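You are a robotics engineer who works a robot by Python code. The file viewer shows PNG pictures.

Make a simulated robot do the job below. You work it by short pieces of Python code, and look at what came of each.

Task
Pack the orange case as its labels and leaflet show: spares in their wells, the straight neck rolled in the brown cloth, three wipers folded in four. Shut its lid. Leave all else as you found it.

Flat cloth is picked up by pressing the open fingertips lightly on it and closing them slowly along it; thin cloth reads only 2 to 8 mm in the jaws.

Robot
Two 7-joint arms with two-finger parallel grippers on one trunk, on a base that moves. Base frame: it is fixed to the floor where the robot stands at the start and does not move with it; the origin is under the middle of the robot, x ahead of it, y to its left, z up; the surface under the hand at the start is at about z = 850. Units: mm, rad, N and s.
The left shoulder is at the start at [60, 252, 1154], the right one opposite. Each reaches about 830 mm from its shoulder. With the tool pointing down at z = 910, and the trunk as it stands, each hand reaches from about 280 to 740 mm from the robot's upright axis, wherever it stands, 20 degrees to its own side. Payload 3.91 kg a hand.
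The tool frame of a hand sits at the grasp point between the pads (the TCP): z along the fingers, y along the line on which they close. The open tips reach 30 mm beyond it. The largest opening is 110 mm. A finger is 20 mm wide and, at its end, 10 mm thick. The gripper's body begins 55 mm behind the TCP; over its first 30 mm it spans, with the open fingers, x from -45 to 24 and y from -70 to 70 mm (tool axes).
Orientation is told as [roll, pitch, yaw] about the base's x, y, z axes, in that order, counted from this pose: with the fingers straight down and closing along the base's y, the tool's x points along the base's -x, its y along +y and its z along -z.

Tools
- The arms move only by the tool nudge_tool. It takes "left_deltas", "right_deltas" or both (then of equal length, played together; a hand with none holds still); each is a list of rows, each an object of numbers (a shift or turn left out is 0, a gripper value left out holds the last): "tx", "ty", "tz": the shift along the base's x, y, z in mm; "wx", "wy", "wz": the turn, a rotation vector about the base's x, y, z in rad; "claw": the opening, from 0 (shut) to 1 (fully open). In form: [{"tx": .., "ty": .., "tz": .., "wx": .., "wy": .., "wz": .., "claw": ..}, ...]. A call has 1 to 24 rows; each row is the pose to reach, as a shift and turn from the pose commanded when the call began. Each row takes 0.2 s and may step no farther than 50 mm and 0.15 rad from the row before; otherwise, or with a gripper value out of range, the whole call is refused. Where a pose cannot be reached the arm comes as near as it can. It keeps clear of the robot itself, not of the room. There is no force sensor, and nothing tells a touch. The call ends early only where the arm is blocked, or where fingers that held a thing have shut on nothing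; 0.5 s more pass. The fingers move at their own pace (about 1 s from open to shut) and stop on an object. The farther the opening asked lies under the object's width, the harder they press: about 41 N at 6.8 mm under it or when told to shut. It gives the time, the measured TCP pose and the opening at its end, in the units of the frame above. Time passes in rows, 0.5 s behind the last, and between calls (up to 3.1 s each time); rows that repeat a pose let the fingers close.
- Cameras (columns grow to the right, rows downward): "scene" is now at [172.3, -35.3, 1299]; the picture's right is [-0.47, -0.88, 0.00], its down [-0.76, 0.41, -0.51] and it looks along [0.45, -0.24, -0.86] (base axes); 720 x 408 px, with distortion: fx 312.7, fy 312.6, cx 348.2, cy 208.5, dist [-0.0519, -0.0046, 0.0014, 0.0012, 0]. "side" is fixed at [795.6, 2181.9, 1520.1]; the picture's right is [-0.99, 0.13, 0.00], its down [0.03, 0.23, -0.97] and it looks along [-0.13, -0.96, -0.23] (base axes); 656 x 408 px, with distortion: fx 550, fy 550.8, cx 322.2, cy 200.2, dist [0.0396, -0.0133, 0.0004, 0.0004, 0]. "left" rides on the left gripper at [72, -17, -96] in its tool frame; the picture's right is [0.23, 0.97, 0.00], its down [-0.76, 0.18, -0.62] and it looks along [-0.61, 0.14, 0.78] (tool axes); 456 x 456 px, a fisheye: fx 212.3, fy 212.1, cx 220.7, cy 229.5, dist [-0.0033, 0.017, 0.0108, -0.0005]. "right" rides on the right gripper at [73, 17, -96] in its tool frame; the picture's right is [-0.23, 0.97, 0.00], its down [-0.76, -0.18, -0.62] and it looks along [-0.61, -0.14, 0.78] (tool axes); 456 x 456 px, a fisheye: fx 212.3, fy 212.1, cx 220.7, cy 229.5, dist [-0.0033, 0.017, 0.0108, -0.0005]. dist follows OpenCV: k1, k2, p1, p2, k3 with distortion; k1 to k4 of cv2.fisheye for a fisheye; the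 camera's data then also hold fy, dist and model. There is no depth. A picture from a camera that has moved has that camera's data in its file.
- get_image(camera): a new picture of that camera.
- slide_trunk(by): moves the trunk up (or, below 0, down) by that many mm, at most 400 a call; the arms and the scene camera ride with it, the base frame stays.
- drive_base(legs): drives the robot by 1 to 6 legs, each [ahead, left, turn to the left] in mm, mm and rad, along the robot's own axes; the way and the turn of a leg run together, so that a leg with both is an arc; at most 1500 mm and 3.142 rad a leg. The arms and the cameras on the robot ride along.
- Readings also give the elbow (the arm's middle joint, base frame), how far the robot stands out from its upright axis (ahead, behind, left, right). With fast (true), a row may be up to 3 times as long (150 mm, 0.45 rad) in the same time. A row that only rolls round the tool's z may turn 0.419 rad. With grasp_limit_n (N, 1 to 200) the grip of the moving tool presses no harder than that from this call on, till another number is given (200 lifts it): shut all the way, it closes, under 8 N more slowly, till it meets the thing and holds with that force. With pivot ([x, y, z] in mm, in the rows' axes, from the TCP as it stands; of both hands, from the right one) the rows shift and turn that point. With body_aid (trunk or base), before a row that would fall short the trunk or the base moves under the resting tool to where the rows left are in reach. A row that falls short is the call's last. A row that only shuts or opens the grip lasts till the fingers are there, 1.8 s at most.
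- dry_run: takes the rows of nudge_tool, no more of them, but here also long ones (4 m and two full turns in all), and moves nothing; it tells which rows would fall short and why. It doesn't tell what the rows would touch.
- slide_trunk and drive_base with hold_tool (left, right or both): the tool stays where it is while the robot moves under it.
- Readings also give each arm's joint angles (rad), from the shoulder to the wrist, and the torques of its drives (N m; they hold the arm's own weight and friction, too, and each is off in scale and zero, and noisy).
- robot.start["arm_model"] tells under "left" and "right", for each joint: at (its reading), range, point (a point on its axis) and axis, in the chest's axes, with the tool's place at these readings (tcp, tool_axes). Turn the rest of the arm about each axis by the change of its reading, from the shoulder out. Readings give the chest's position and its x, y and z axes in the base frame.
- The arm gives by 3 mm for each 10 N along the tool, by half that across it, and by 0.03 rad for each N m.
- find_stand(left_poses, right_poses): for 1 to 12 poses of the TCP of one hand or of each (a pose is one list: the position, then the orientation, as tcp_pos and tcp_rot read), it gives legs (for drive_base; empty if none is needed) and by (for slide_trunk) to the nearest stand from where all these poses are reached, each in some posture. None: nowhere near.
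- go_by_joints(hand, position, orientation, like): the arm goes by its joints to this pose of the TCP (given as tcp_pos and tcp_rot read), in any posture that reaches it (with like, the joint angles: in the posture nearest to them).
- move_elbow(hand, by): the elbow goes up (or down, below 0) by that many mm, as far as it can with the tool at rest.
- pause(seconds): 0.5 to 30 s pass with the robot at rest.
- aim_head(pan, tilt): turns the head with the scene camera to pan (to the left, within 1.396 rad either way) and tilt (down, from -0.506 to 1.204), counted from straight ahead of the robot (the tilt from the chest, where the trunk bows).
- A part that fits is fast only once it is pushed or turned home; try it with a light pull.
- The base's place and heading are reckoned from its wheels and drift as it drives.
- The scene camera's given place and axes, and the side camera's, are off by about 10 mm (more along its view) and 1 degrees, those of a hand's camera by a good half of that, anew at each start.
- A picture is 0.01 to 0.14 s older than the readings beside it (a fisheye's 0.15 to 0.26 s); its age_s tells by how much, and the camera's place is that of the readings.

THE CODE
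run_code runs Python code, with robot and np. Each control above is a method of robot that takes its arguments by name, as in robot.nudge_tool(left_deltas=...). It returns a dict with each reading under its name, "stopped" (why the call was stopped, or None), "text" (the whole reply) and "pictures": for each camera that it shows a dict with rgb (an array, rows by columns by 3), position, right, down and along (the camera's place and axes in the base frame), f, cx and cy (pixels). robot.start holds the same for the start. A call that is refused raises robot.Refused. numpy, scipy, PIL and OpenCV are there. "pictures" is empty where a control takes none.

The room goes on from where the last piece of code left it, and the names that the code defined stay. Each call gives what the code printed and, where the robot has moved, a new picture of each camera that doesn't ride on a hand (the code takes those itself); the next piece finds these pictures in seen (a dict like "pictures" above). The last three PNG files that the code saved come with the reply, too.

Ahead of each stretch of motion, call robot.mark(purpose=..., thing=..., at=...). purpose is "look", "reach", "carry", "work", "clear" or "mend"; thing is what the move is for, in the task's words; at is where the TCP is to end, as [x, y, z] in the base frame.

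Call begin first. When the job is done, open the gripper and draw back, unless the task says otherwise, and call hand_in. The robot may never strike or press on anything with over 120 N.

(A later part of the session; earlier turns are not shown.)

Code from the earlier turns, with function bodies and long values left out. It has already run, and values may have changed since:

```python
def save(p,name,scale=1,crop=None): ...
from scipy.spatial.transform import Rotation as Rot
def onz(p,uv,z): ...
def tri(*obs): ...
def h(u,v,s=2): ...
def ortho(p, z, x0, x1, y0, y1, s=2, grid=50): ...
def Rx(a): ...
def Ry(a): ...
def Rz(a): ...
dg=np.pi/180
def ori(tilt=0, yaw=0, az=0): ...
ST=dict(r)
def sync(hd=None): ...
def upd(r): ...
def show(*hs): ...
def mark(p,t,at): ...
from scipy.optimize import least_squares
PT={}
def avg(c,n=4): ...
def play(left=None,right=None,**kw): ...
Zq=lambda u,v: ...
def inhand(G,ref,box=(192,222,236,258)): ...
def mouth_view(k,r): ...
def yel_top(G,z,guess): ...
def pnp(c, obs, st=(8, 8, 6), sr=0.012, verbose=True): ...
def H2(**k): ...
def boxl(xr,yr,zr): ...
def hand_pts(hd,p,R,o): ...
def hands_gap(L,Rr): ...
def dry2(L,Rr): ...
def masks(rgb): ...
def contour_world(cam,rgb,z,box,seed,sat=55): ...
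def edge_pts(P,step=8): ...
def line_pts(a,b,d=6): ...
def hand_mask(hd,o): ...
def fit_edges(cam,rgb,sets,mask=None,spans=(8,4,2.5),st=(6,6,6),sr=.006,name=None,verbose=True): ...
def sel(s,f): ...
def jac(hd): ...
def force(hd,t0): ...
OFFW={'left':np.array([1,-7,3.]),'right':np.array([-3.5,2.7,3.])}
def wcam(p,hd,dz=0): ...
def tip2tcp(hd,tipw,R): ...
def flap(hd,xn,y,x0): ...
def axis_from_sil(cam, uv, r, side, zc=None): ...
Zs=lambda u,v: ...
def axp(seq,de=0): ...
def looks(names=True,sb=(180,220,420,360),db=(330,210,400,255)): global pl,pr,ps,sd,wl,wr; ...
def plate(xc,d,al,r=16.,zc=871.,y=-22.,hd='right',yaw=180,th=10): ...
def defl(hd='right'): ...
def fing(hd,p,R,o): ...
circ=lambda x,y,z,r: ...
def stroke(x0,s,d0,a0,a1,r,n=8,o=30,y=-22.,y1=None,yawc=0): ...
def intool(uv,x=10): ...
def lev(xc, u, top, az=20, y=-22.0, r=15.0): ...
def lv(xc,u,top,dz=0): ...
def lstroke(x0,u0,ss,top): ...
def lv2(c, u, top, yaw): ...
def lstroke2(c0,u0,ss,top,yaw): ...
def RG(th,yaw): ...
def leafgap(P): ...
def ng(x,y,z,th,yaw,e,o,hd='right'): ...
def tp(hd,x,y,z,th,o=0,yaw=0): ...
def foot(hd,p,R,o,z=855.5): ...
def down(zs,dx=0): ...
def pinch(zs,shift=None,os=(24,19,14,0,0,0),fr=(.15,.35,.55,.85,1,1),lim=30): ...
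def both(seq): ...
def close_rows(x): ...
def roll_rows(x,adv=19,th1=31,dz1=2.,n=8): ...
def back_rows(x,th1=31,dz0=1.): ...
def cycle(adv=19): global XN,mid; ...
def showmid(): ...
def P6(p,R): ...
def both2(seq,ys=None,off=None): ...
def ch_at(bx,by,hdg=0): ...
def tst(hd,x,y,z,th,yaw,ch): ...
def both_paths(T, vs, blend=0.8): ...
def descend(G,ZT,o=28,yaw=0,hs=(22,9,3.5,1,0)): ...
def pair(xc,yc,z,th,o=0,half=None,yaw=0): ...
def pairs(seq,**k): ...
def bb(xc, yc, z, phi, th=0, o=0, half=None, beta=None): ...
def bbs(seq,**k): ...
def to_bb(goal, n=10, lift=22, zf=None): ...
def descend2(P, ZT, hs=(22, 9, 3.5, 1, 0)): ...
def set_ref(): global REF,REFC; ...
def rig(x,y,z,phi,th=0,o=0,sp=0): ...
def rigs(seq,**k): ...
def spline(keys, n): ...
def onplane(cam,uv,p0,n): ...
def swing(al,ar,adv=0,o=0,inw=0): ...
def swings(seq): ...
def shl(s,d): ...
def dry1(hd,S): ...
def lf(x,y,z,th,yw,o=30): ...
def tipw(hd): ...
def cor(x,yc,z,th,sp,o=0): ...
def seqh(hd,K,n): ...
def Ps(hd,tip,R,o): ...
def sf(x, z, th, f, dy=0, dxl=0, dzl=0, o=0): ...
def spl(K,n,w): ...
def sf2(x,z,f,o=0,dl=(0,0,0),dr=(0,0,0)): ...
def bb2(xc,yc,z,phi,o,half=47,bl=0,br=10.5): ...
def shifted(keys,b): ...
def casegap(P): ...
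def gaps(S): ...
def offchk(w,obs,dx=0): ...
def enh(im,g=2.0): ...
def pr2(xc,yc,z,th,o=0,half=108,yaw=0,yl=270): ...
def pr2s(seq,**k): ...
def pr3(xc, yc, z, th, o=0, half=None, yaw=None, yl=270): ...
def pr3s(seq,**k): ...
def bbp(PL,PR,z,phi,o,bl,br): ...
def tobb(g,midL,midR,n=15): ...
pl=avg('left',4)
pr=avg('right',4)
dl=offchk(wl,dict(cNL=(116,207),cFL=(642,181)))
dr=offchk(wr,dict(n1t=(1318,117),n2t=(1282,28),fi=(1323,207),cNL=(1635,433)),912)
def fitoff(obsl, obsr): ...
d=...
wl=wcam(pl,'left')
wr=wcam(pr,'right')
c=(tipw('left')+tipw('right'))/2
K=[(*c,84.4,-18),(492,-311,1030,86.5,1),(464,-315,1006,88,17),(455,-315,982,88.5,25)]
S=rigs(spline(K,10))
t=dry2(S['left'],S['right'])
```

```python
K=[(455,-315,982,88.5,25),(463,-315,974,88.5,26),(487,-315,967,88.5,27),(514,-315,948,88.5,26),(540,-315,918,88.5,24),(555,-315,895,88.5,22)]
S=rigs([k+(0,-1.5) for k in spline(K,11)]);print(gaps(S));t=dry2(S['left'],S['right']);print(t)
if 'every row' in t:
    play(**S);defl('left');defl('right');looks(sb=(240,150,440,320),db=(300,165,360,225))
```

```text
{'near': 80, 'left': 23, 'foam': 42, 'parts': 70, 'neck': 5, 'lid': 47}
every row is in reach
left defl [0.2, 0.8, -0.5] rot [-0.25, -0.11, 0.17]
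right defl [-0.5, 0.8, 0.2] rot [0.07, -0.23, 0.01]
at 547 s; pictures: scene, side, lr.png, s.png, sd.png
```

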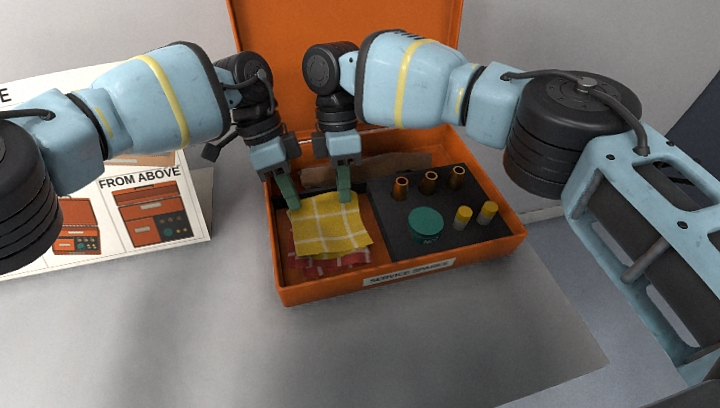

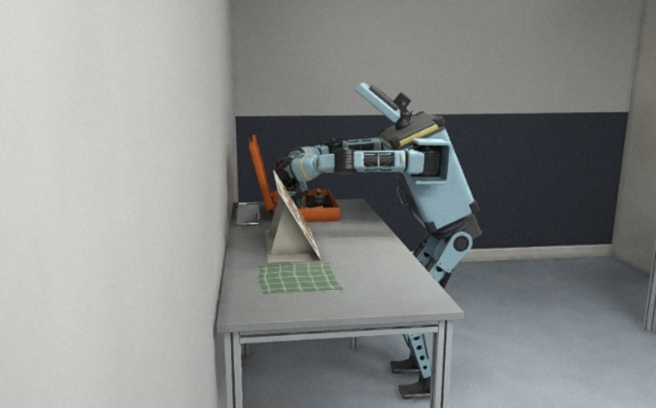

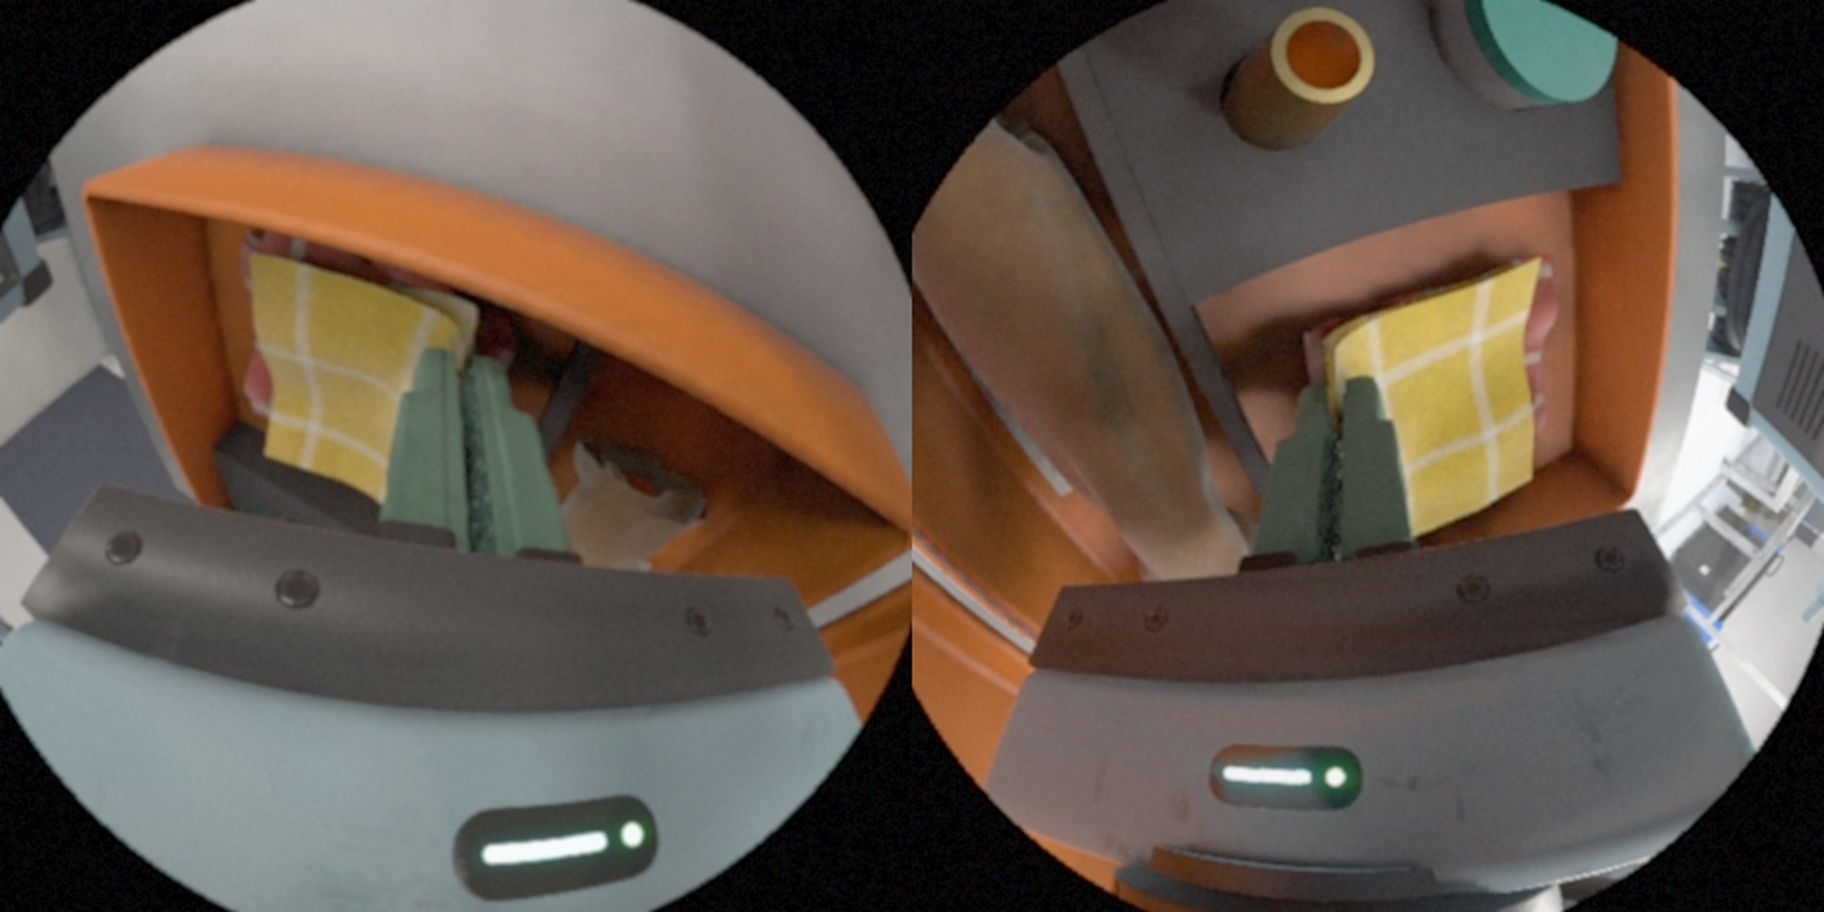

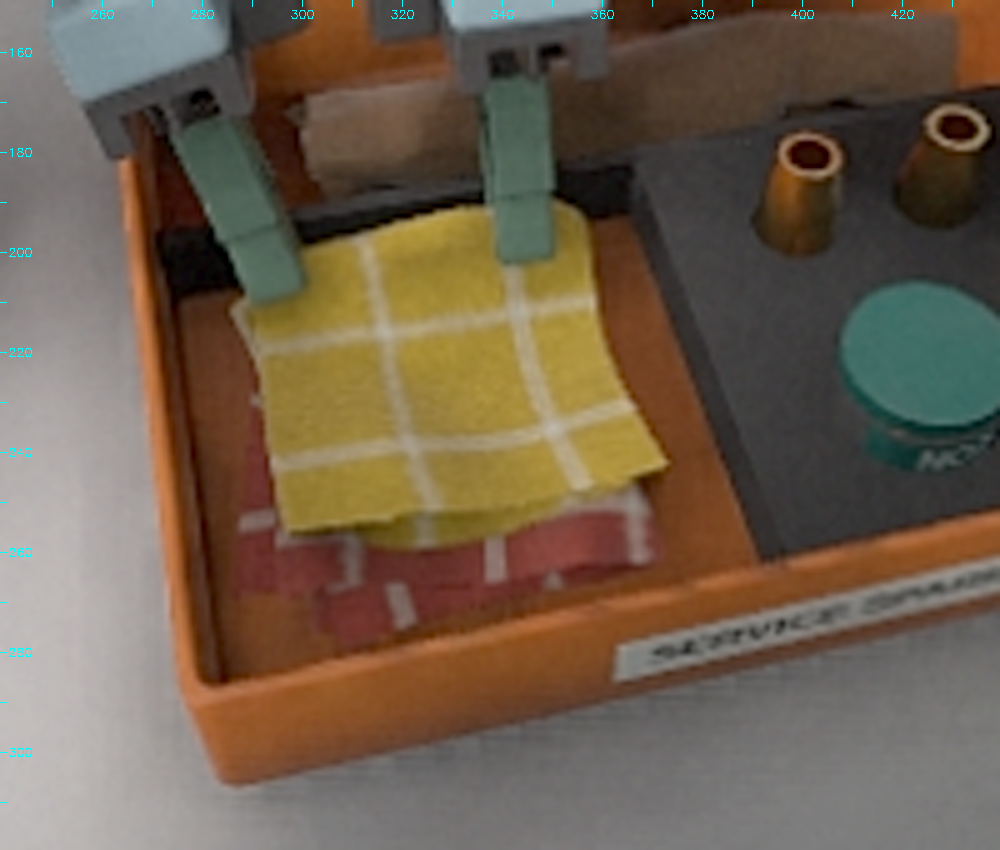

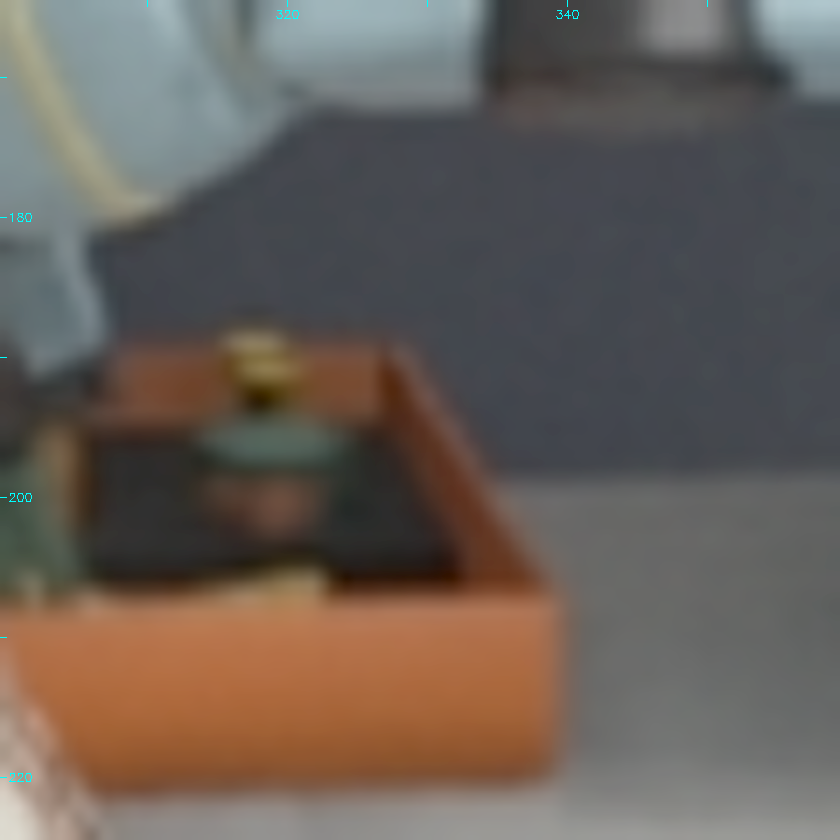

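```python
pl=avg('left',10);pr=avg('right',10);wl=wcam(pl,'left');wr=wcam(pr,'right');ps=avg('scene',8)
for nm,a,b in[('x1',(305,358),(1490,430)),('x2',(313,426),(1478,335)),('cornerR',(264,457),(1540,258)),('cornerL',(252,254),(1531,481))]:
    print(nm,tri((wl,h(*a)),(wr,h(b[0]-912,b[1]))))
save(enh(pl['rgb'][100:260,100:280],1.5),'a.png',6);save(enh(pr['rgb'][110:275,180:340],1.5),'b.png',6);save(enh(ps['rgb'][180:290,275:385],1.5),'c.png',9)
```

```text
x1 (array([ 486.8, -305.6,  881.2]), array([1.7, 1.7]))
x2 (array([ 486.6, -354.3,  876.3]), array([1.9, 1.9]))
cornerR (array([ 460. , -385.9,  889.7]), array([1.5, 1.5]))
cornerL (array([ 462.8, -261.1,  886. ]), array([2.3, 2.3]))
at 547 s; pictures: a.png, b.png, c.png
```

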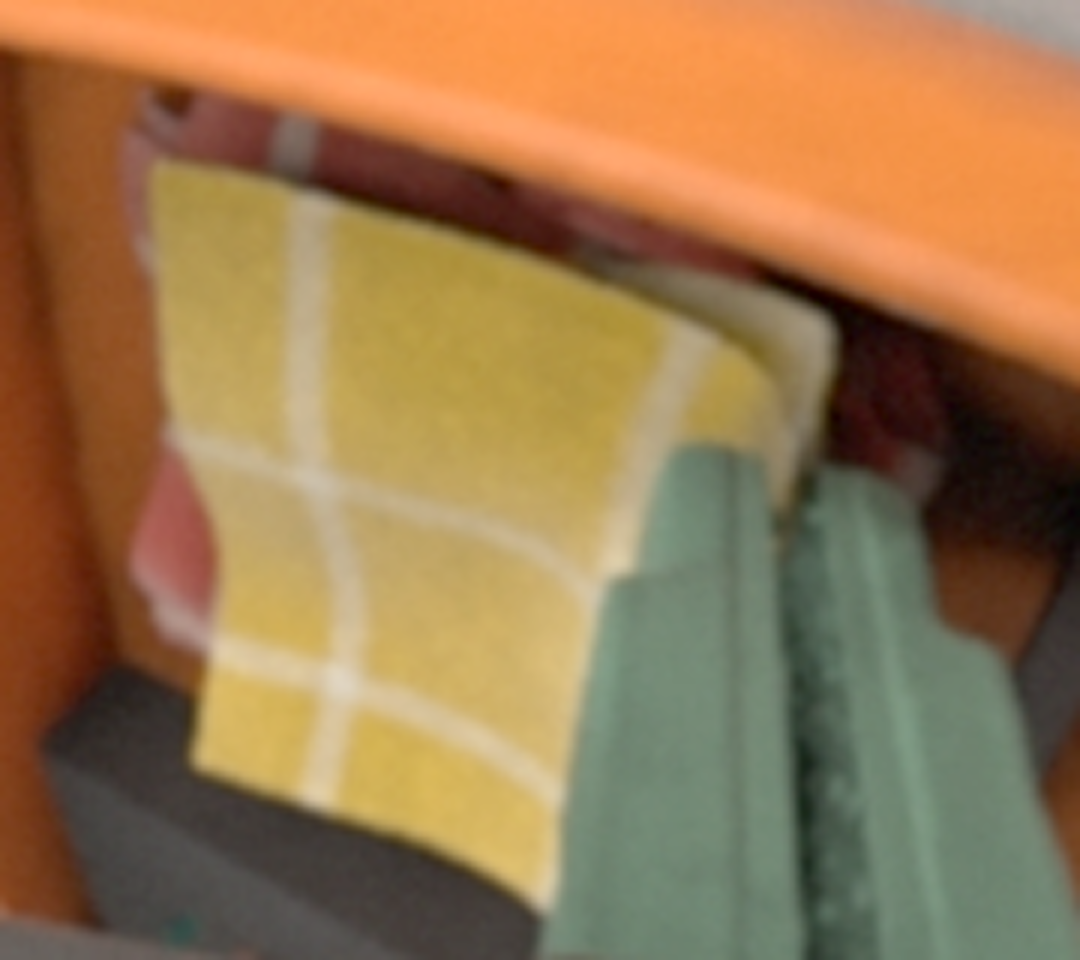

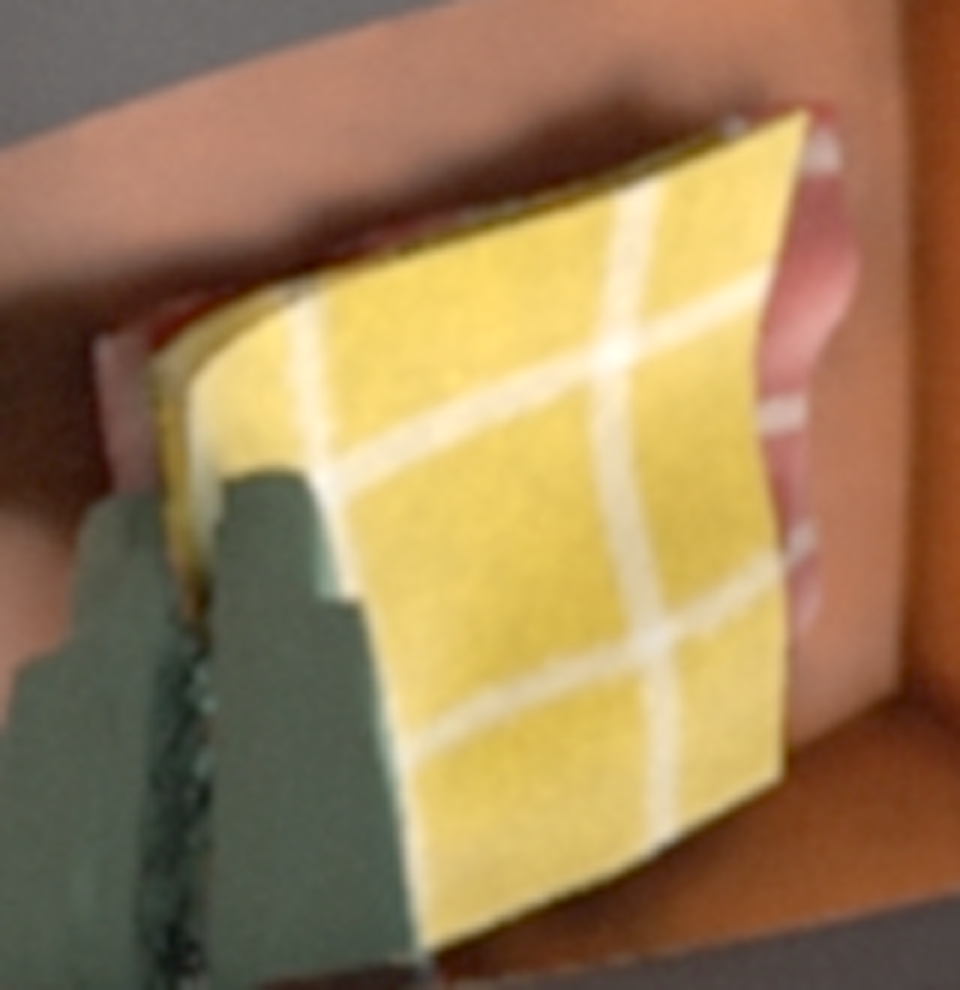

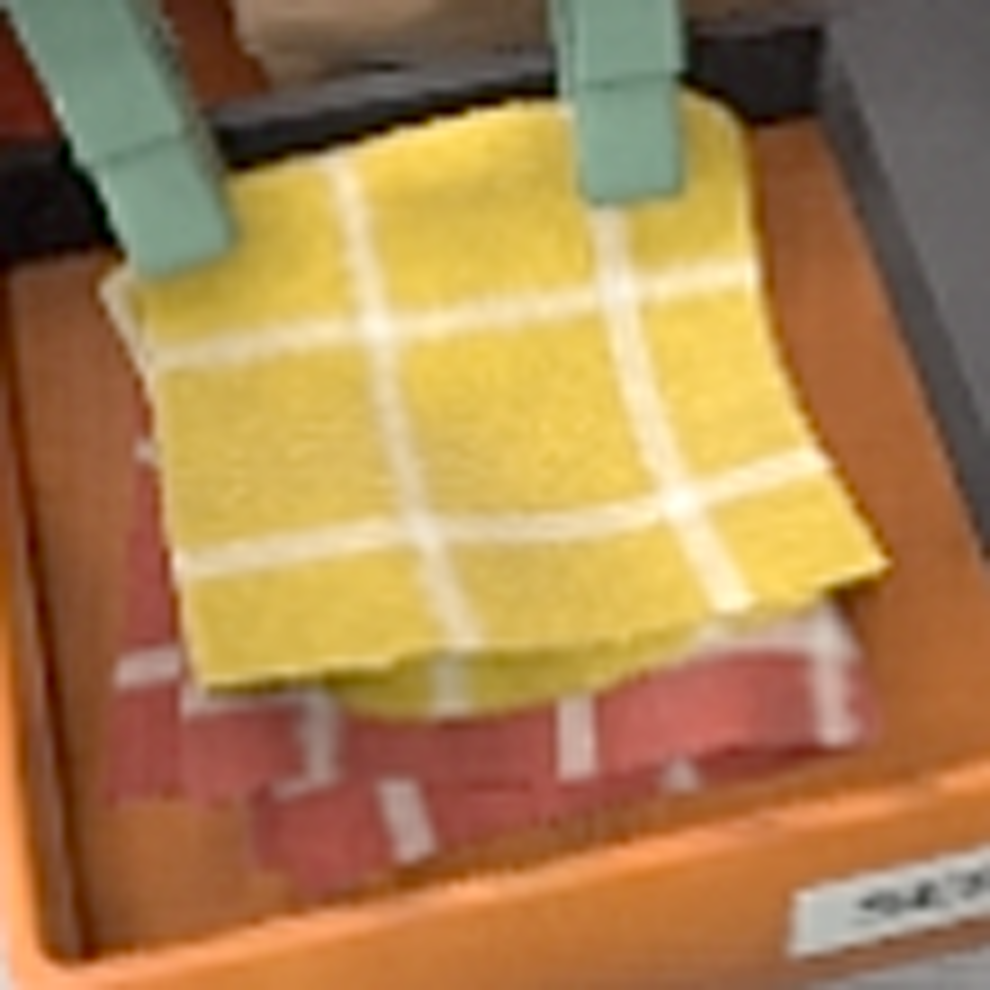

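```python
bn=np.array(ST['robot x, y, heading'][:2])+(OFFW['left'][:2]+OFFW['right'][:2])/2;print('true base',bn)
def fb(xc,yc,z,th,o=0,half=108,phi=0,bl=0,br=0):
    # hands front and back, closing along y; th>0: wrists toward -y; b>0: wrist leans outward
    Q=Rz(phi*dg)@Rx(th*dg);u=Q[:,0]
    return {'left':Ps('left',np.array([xc,yc,z])+half*u,Q@Ry(bl*dg)@ori(0,180),o),'right':Ps('right',np.array([xc,yc,z])-half*u,Q@Ry(-br*dg)@ori(0,0),o)}
def fbs(seq,**k):
    L=[fb(*a,**k) for a in seq];return {hd:[l[hd] for l in L] for hd in('left','right')}
LAY=[(600,455,1000,0),(646,455,960,0),(646,455,852,0),(646,455,930,0),(560,455,985,-9),(540,510,930,-18),(530,590,868,-25)]
for bl in (0,-10):
  for b in [(70,455),(70,400),(70,350),(50,380),(85,420)]:
    d=np.array(b)-bn
    S=fbs([(x-d[0],y-d[1],z,th,34) for x,y,z,th in LAY],bl=bl)
    print(bl,b,dry2(S['left'],S['right']).replace('\n',' | ')[:230])
```

```text
true base [  -2.1 -263.4]
0 (70, 455) left hand would fall short: row 2, 3, 4 (row 2: the arm is stretched; short by 38.0 mm and 0.0 rad; another posture of the arm reaches the last pose; with body_aid the robot looks for a place from which the rows are in reach) | ri
0 (70, 400) left hand would fall short: row 2, 3, 4 (row 2: the arm is stretched; short by 9.0 mm and 0.0 rad; another posture of the arm reaches the last pose; with body_aid the robot looks for a place from which the rows are in reach) | rig
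0 (70, 350) right hand would fall short: row 6, 7 (row 6: the arm would meet the robot's body; short by 53.0 mm and 0.105 rad; no clear posture reaches the last pose from here; it does with the base 0.0 mm ahead and 200.0 to the left; with bo
0 (50, 380) left hand would fall short: row 2, 3, 4 (row 2: the arm is stretched; short by 29.0 mm and 0.0 rad; another posture of the arm reaches the last pose; with body_aid the robot looks for a place from which the rows are in reach) | ri
0 (85, 420) left hand would fall short: row 3 (row 3: the arm is stretched; short by 23.0 mm and 0.0 rad; another posture of the arm reaches the last pose; with body_aid the robot looks for a place from which the rows are in reach) | right ha
-10 (70, 455) right hand would fall short: row 7 (row 7: the arm would meet the robot's body; short by 47.0 mm and 0.07 rad; no clear posture reaches the last pose from here; it does with the base 71.0 mm ahead and 71.0 to the left; it does wit
-10 (70, 400) right hand would fall short: row 7 (row 7: the arm would meet the robot's body; short by 105.0 mm and 0.122 rad; no clear posture reaches the last pose from here; it does with the base 0.0 mm ahead and 100.0 to the left; with body
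-10 (70, 350) right hand would fall short: row 6, 7 (row 6: the arm would meet the robot's body; short by 53.0 mm and 0.105 rad; no clear posture reaches the last pose from here; it does with the base 0.0 mm ahead and 200.0 to the left; with bo
-10 (50, 380) right hand would fall short: row 6, 7 (row 6: the arm would meet the robot's body; short by 21.0 mm and 0.035 rad; no clear posture reaches the last pose from here; it does with the base 0.0 mm ahead and 200.0 to the left; with bo
-10 (85, 420) right hand would fall short: row 7 (row 7: the arm would meet the robot's body; short by 92.0 mm and 0.105 rad; no clear posture reaches the last pose from here; it does with the base 0.0 mm ahead and 100.0 to the left; it does wi
at 547 s; pictures: scene, side
```

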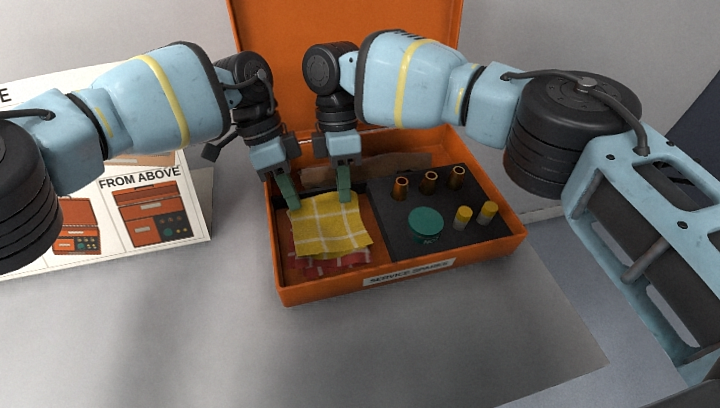

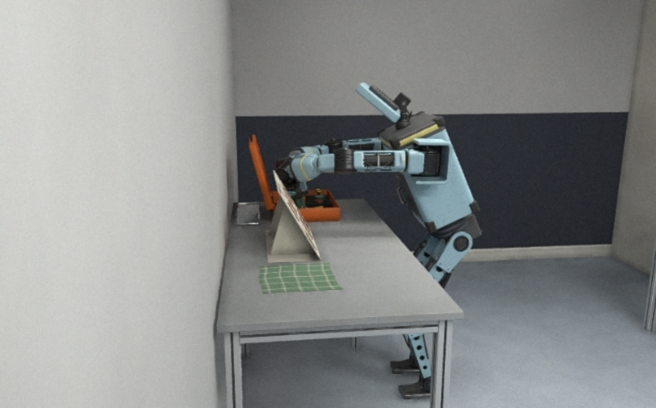

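```python
def sbs(xc,yc,z,o=0,half=45,bl=13,br=0,phi=90,th=0):
    Q=Rz(phi*dg)@Rx(th*dg);u=Q[:,0]
    return {'left':Ps('left',np.array([xc,yc,z])+half*u,Q@Ry(bl*dg)@ori(0,180),o),'right':Ps('right',np.array([xc,yc,z])-half*u,Q@Ry(-br*dg)@ori(0,0),o)}
for xl in (540,580):
  for b in [(70,455),(70,430),(70,480),(55,440)]:
    LAY=[(600,455,1000,0),(646,455,960,0),(646,455,852,0),(646,455,930,0),(xl+10,400,985,-9),(xl,455,930,-16),(xl,535,868,-20)]
    d=np.array(b)-bn
    S=fbs([(x-d[0],y-d[1],z,th,34) for x,y,z,th in LAY],bl=-10)
    for a in [sbs(xl-d[0],490-d[1],900,52,half=80,phi=45),sbs(xl-d[0],490-d[1],852,52),sbs(xl-d[0],490-d[1],1040,52)]:
        for hd in S: S[hd].append(a[hd])
    print(xl,b,dry2(S['left'],S['right']).replace('\n',' | ')[:200])
```

```text
540 (70, 455) every row is in reach
540 (70, 430) every row is in reach
540 (70, 480) left hand would fall short: row 2, 3, 4 (row 2: the arm would meet the robot's body; short by 5.0 mm and 0.0 rad; another posture of the arm reaches the last pose; with body_aid the robot looks for a 
540 (55, 440) left hand would fall short: row 2, 3 (row 2: the arm would meet the other arm; short by 4.0 mm and 0.0 rad; another posture of the arm reaches the last pose; with body_aid the robot looks for a place 
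580 (70, 455) every row is in reach
580 (70, 430) every row is in reach
580 (70, 480) left hand would fall short: row 2, 3, 4 (row 2: the arm would meet the robot's body; short by 5.0 mm and 0.0 rad; another posture of the arm reaches the last pose; with body_aid the robot looks for a 
580 (55, 440) left hand would fall short: row 2, 3 (row 2: the arm would meet the other arm; short by 4.0 mm and 0.0 rad; another posture of the arm reaches the last pose; with body_aid the robot looks for a place
at 547 s; pictures: scene, side
```

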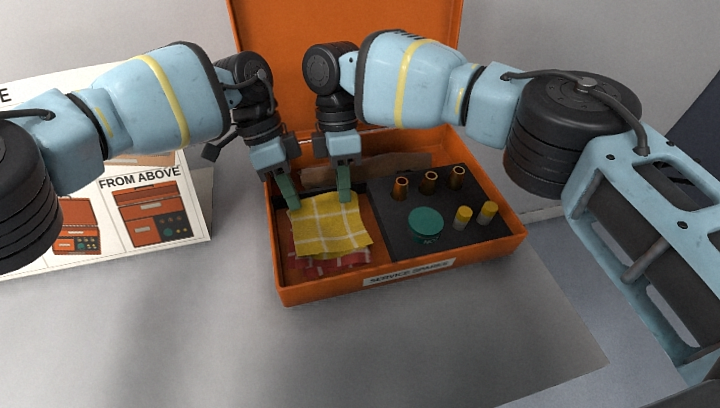

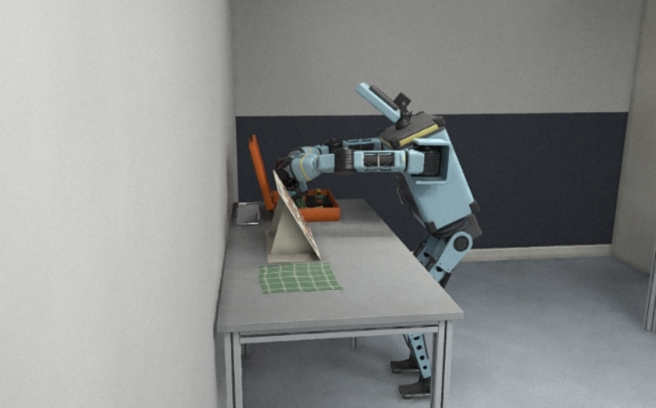

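```python
S=rigs([(555,-315,897,88.5,22,20),(557,-315,904,88.5,22,22),(562,-315,919,88.5,21,22),(563,-315,941,87,17,24),(551,-315,968,83,12,28),(524,-314,992,77,7,33),(496,-313,1006,71,3,36),(480,-312,1010,67,1,36)])
print(gaps(S),hands_gap(S['left'],S['right']));t=dry2(S['left'],S['right']);print(t)
if 'every row' in t:
    mark('clear','yellow wiper',S['left'][-1][0])
    play(**S);looks(sb=(240,150,440,320),db=(300,165,360,225))
    save(enh(np.hstack([ortho(c_,882,390,600,-430,-215,4,grid=0) for c_ in(wl,wr)])),'a.png')
```

```text
{'near': 99, 'left': 23, 'foam': 41, 'parts': 69, 'neck': 2, 'lid': 47} [25, 25, 25, 25, 25, 25, 25, 24]
every row is in reach
at 549 s; pictures: scene, side, s.png, sd.png, a.png
```

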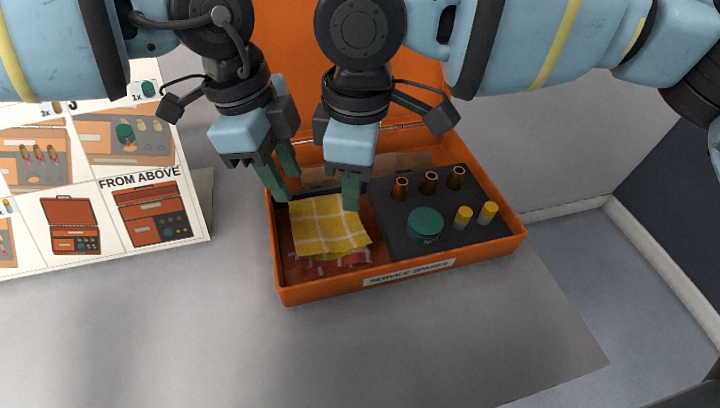

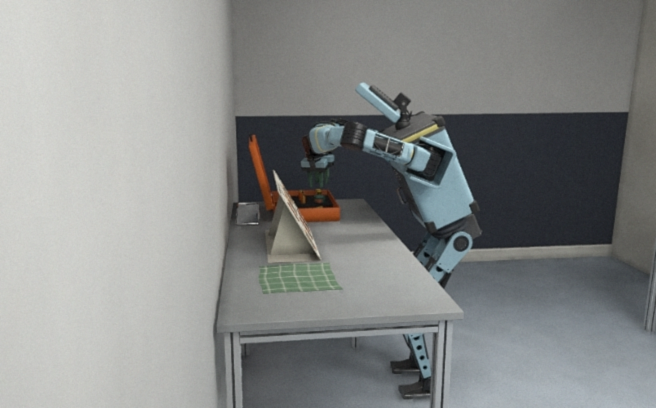

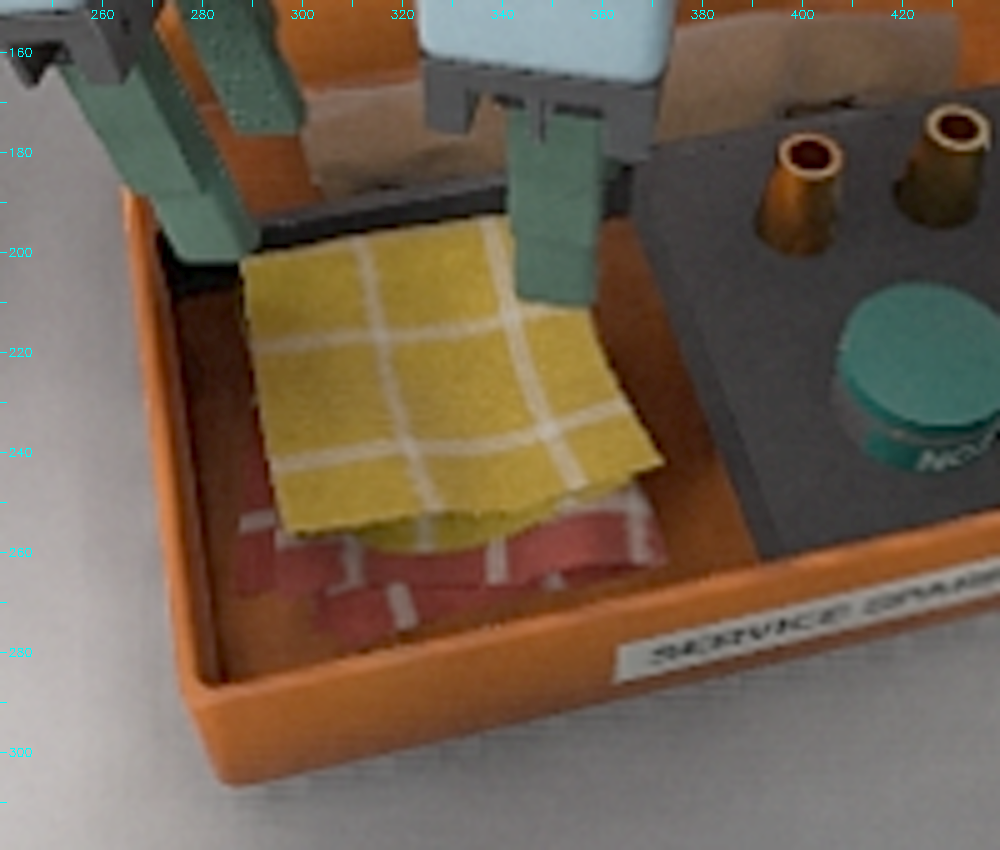

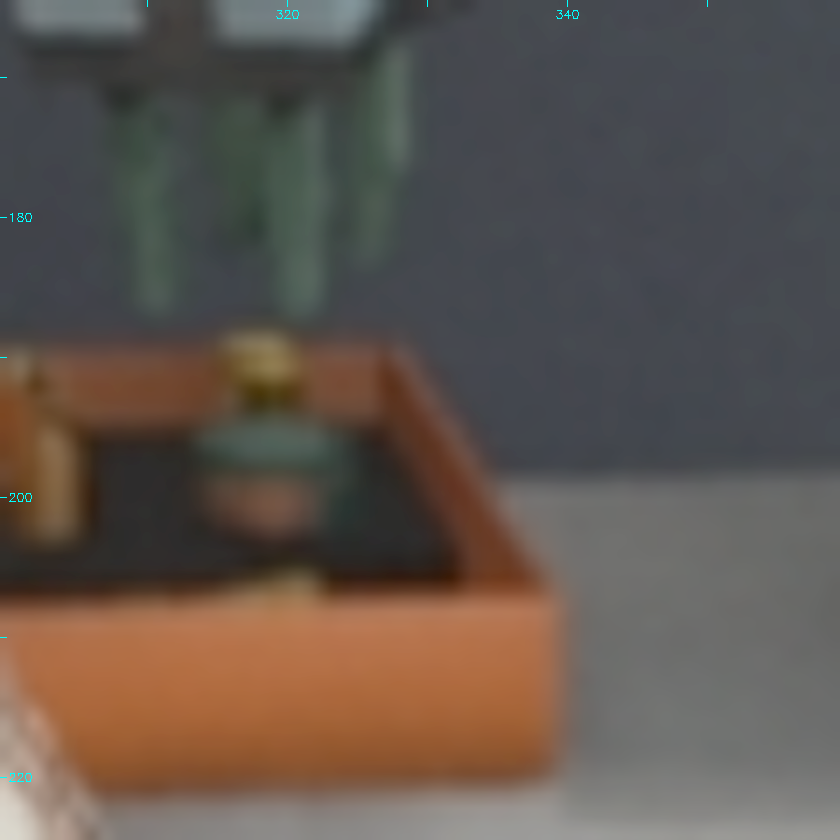

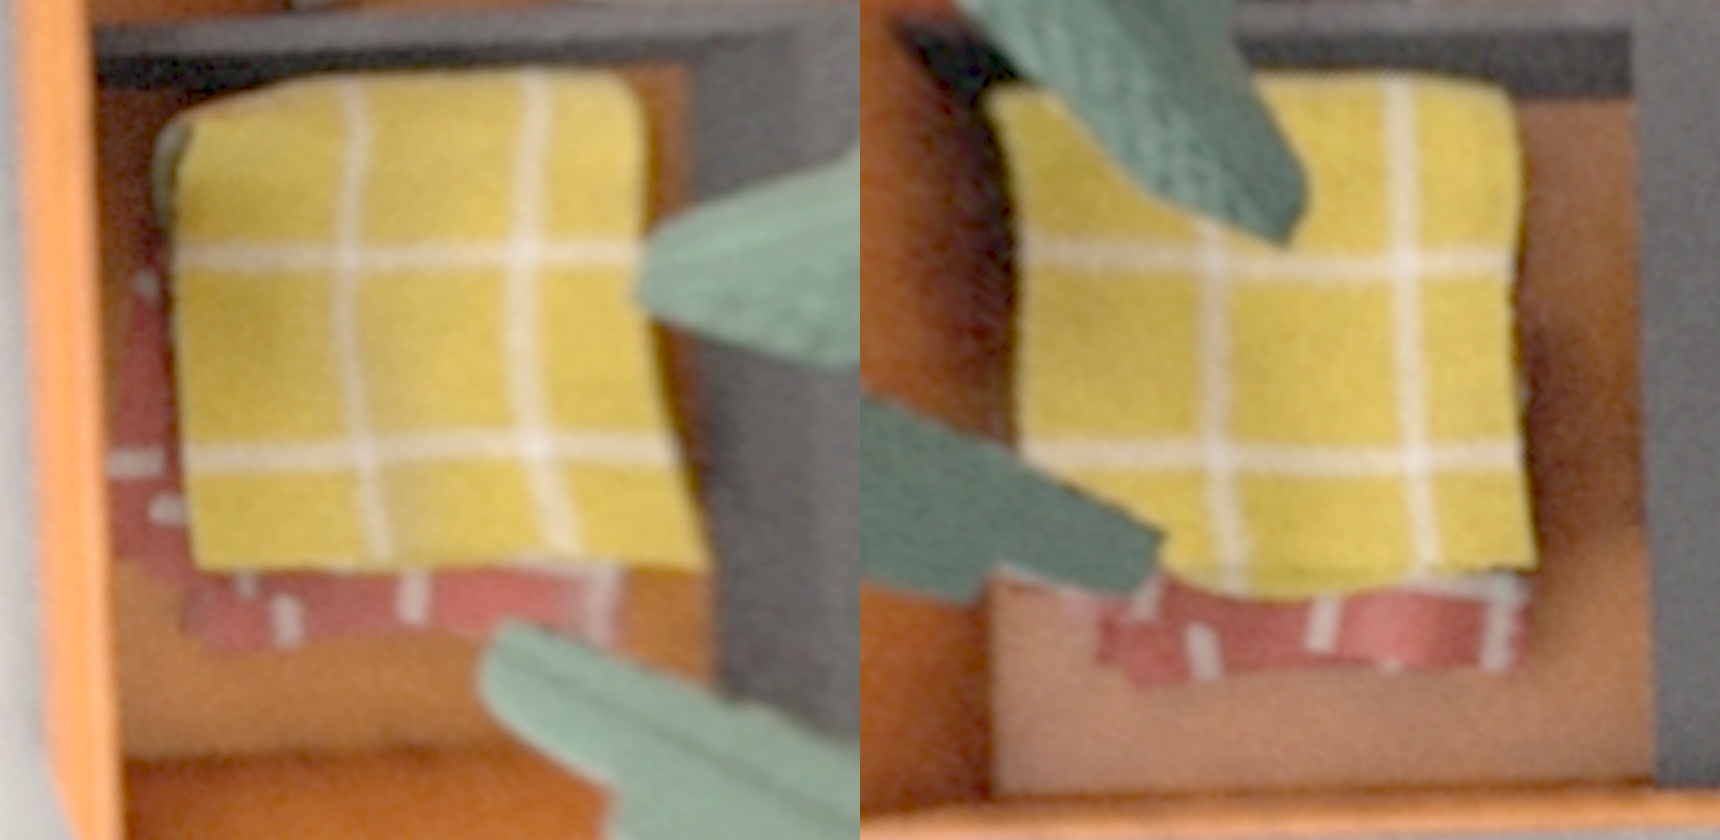

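```python
mark('reach','green wiper',[646,455,885])
r=upd(robot.drive_base(legs=[[53.0,682.0,0.0]]));sync();show()
pl=avg('left',4);pr=avg('right',4);wl=wcam(pl,'left');wr=wcam(pr,'right')
im=np.hstack([pl['rgb'],pr['rgb']]);save((255*(im/255.)**(1/1.5)).astype(np.uint8),'lr.png',2)
save(np.hstack([ortho(c_,855.5,450,850,250,650,2) for c_ in(wl,wr)]),'a.png')
```

```text
left pos [577.7, 447.4, 1035.7] rot [-0.016, -0.23, -1.939] open 36.7 elb [446.1, 752.3, 1270.9] 
   q [2.386, 0.264, -1.915, 1.517, -0.993, 1.222, 2.293] tq [18.06, 3.46, 7.03, -2.31, 0.4, -0.48, -0.38] 
   cmd [ 577.7  447.4 1035.7]
right pos [545.8, 352.9, 1038.8] rot [0.019, -0.002, 1.194] open 35.9 elb [440.1, 63.1, 1233.2] 
   q [2.257, 0.475, -1.674, 1.791, 1.813, -1.534, 0.11] tq [15.77, 0.5, 8.9, -1.05, -0.02, 0.0, -0.08] 
   cmd [ 545.8  352.9 1038.8]
t 555.9 stopped None base [79.7, 441.5, 0.003] chest [119.9, 439.7, 1166.1]
at 556 s; pictures: scene, side, lr.png, a.png
```

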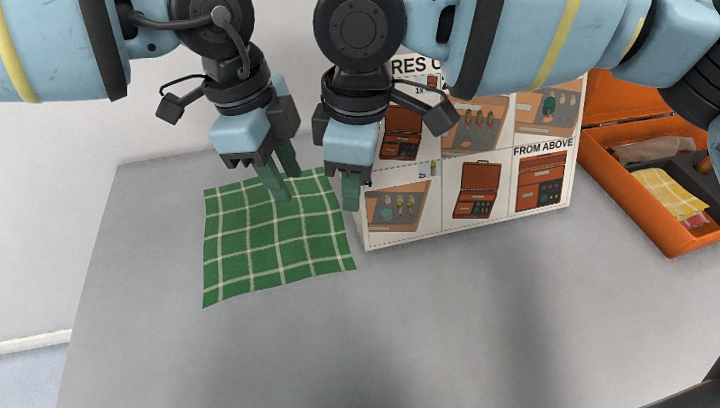

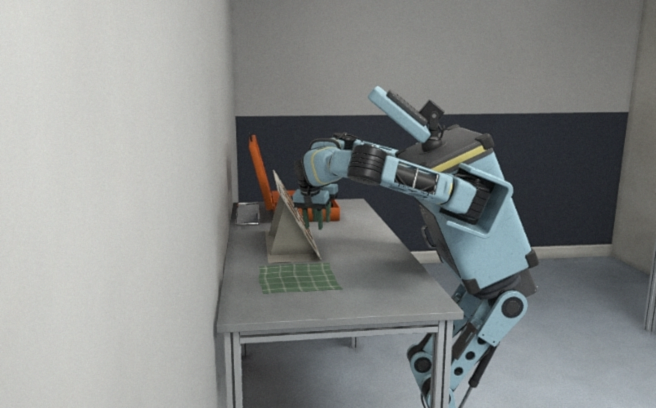

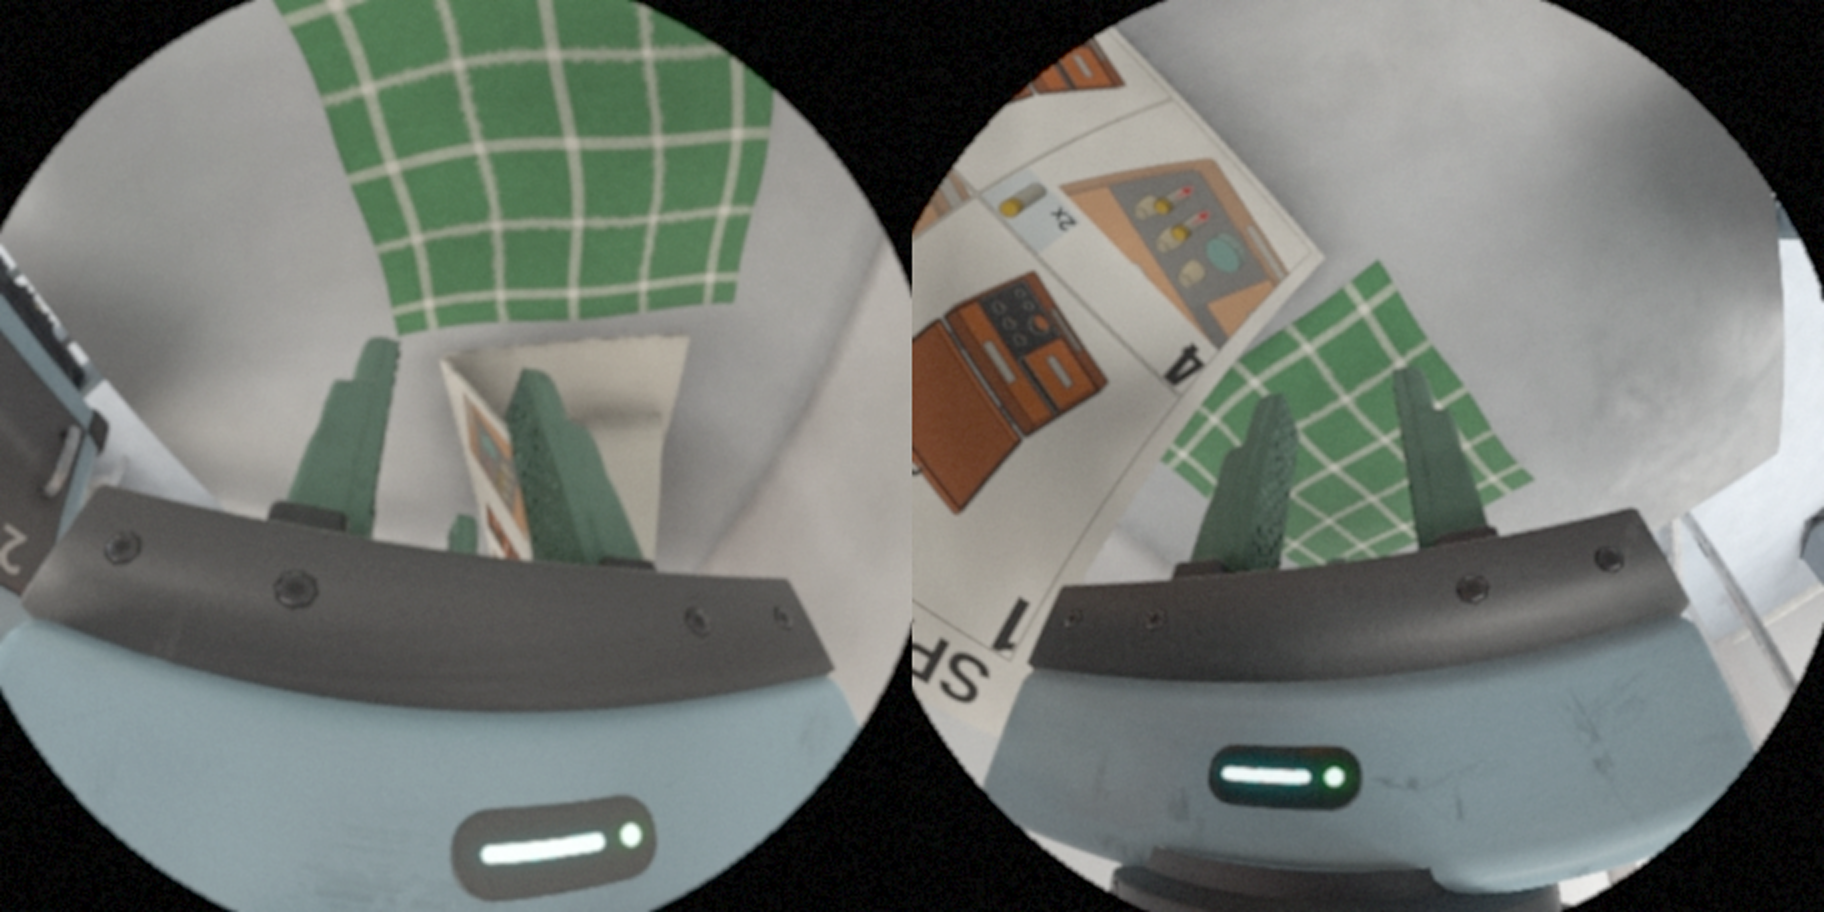

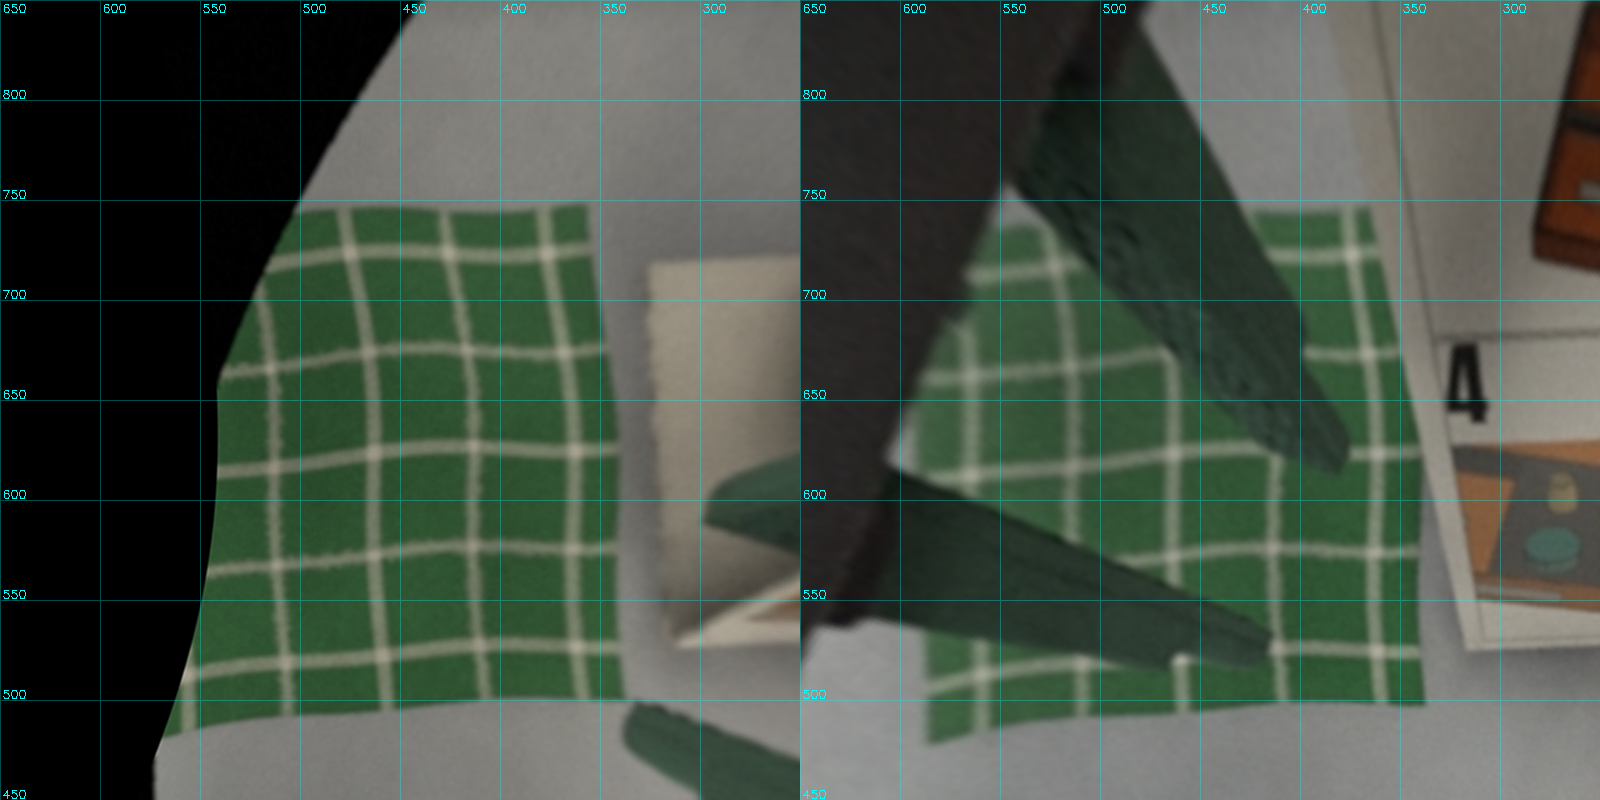

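```python
for hd in OFFW: OFFW[hd]=OFFW[hd]+[26,-10,0]
PLg,PRg=np.array([755,469.]),np.array([538,451.])
g=bbp(PLg,PRg,880,4.5,36,-10,0);print(tipw('left'),tipw('right'))
S=tobb(g,[(660,462,985,.4),(735,470,930,.8)],[(535,385,990,.4),(533,435,932,.8)],n=13)
print(hands_gap(S['left'],S['right']),[min(leafgap(hand_pts(hd,a[0]+OFFW[hd],a[1],a[2])) for a in S[hd]) for hd in S])
print([max(round(Rot.from_matrix(S[hd][i+1][1]@S[hd][i][1].T).magnitude(),3) for i in range(12)) for hd in S]);t=dry2(S['left'],S['right']);print(t)
if 'every row' in t:
    play(**S);defl('left');defl('right');show()
    pl=avg('left',4);pr=avg('right',4);wl=wcam(pl,'left');wr=wcam(pr,'right')
    A0_=np.vstack([ortho(wl,855.5,660,800,310,610,4,grid=25),ortho(wr,855.5,490,630,310,610,4,grid=25)]);save(A0_,'a.png')
```

```text
[ 584.8  411.5 1009.5] [ 551.9  330.3 1010.1]
[27, 33, 42, 51, 56, 58, 63, 69, 75, 78, 78, 76, 75] [999, 59]
[0.107, 0.106]
every row is in reach
left defl [0.4, 0.8, -0.1] rot [-0.17, -0.04, 0.09]
right defl [0.2, 1.0, 0.2] rot [-0.28, -0.14, 0.03]
left pos [740.2, 499.1, 906.4] rot [0.003, 0.175, -3.061] open 36.7 elb [472.2, 682.8, 1166.0] 
   q [2.066, 0.052, -1.986, 0.874, -1.388, 1.185, 0.887] tq [21.74, 3.3, 4.71, -1.61, 0.22, -0.44, -0.46] 
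   cmd [739.8 498.3 906.5]
right pos [531.6, 474.9, 908.9] rot [-0.005, -0.002, 0.079] open 35.9 elb [473.0, 184.9, 1183.0] 
   q [2.107, 0.099, -1.866, 1.599, 1.667, -1.29, 1.395] tq [15.75, 0.56, 8.74, -0.81, -0.13, 0.02, -0.12] 
   cmd [531.4 473.9 908.7]
t 559.1 stopped None base [79.7, 441.7, 0.003] chest [120.5, 440.0, 1165.3]
at 559 s; pictures: scene, side, a.png
```

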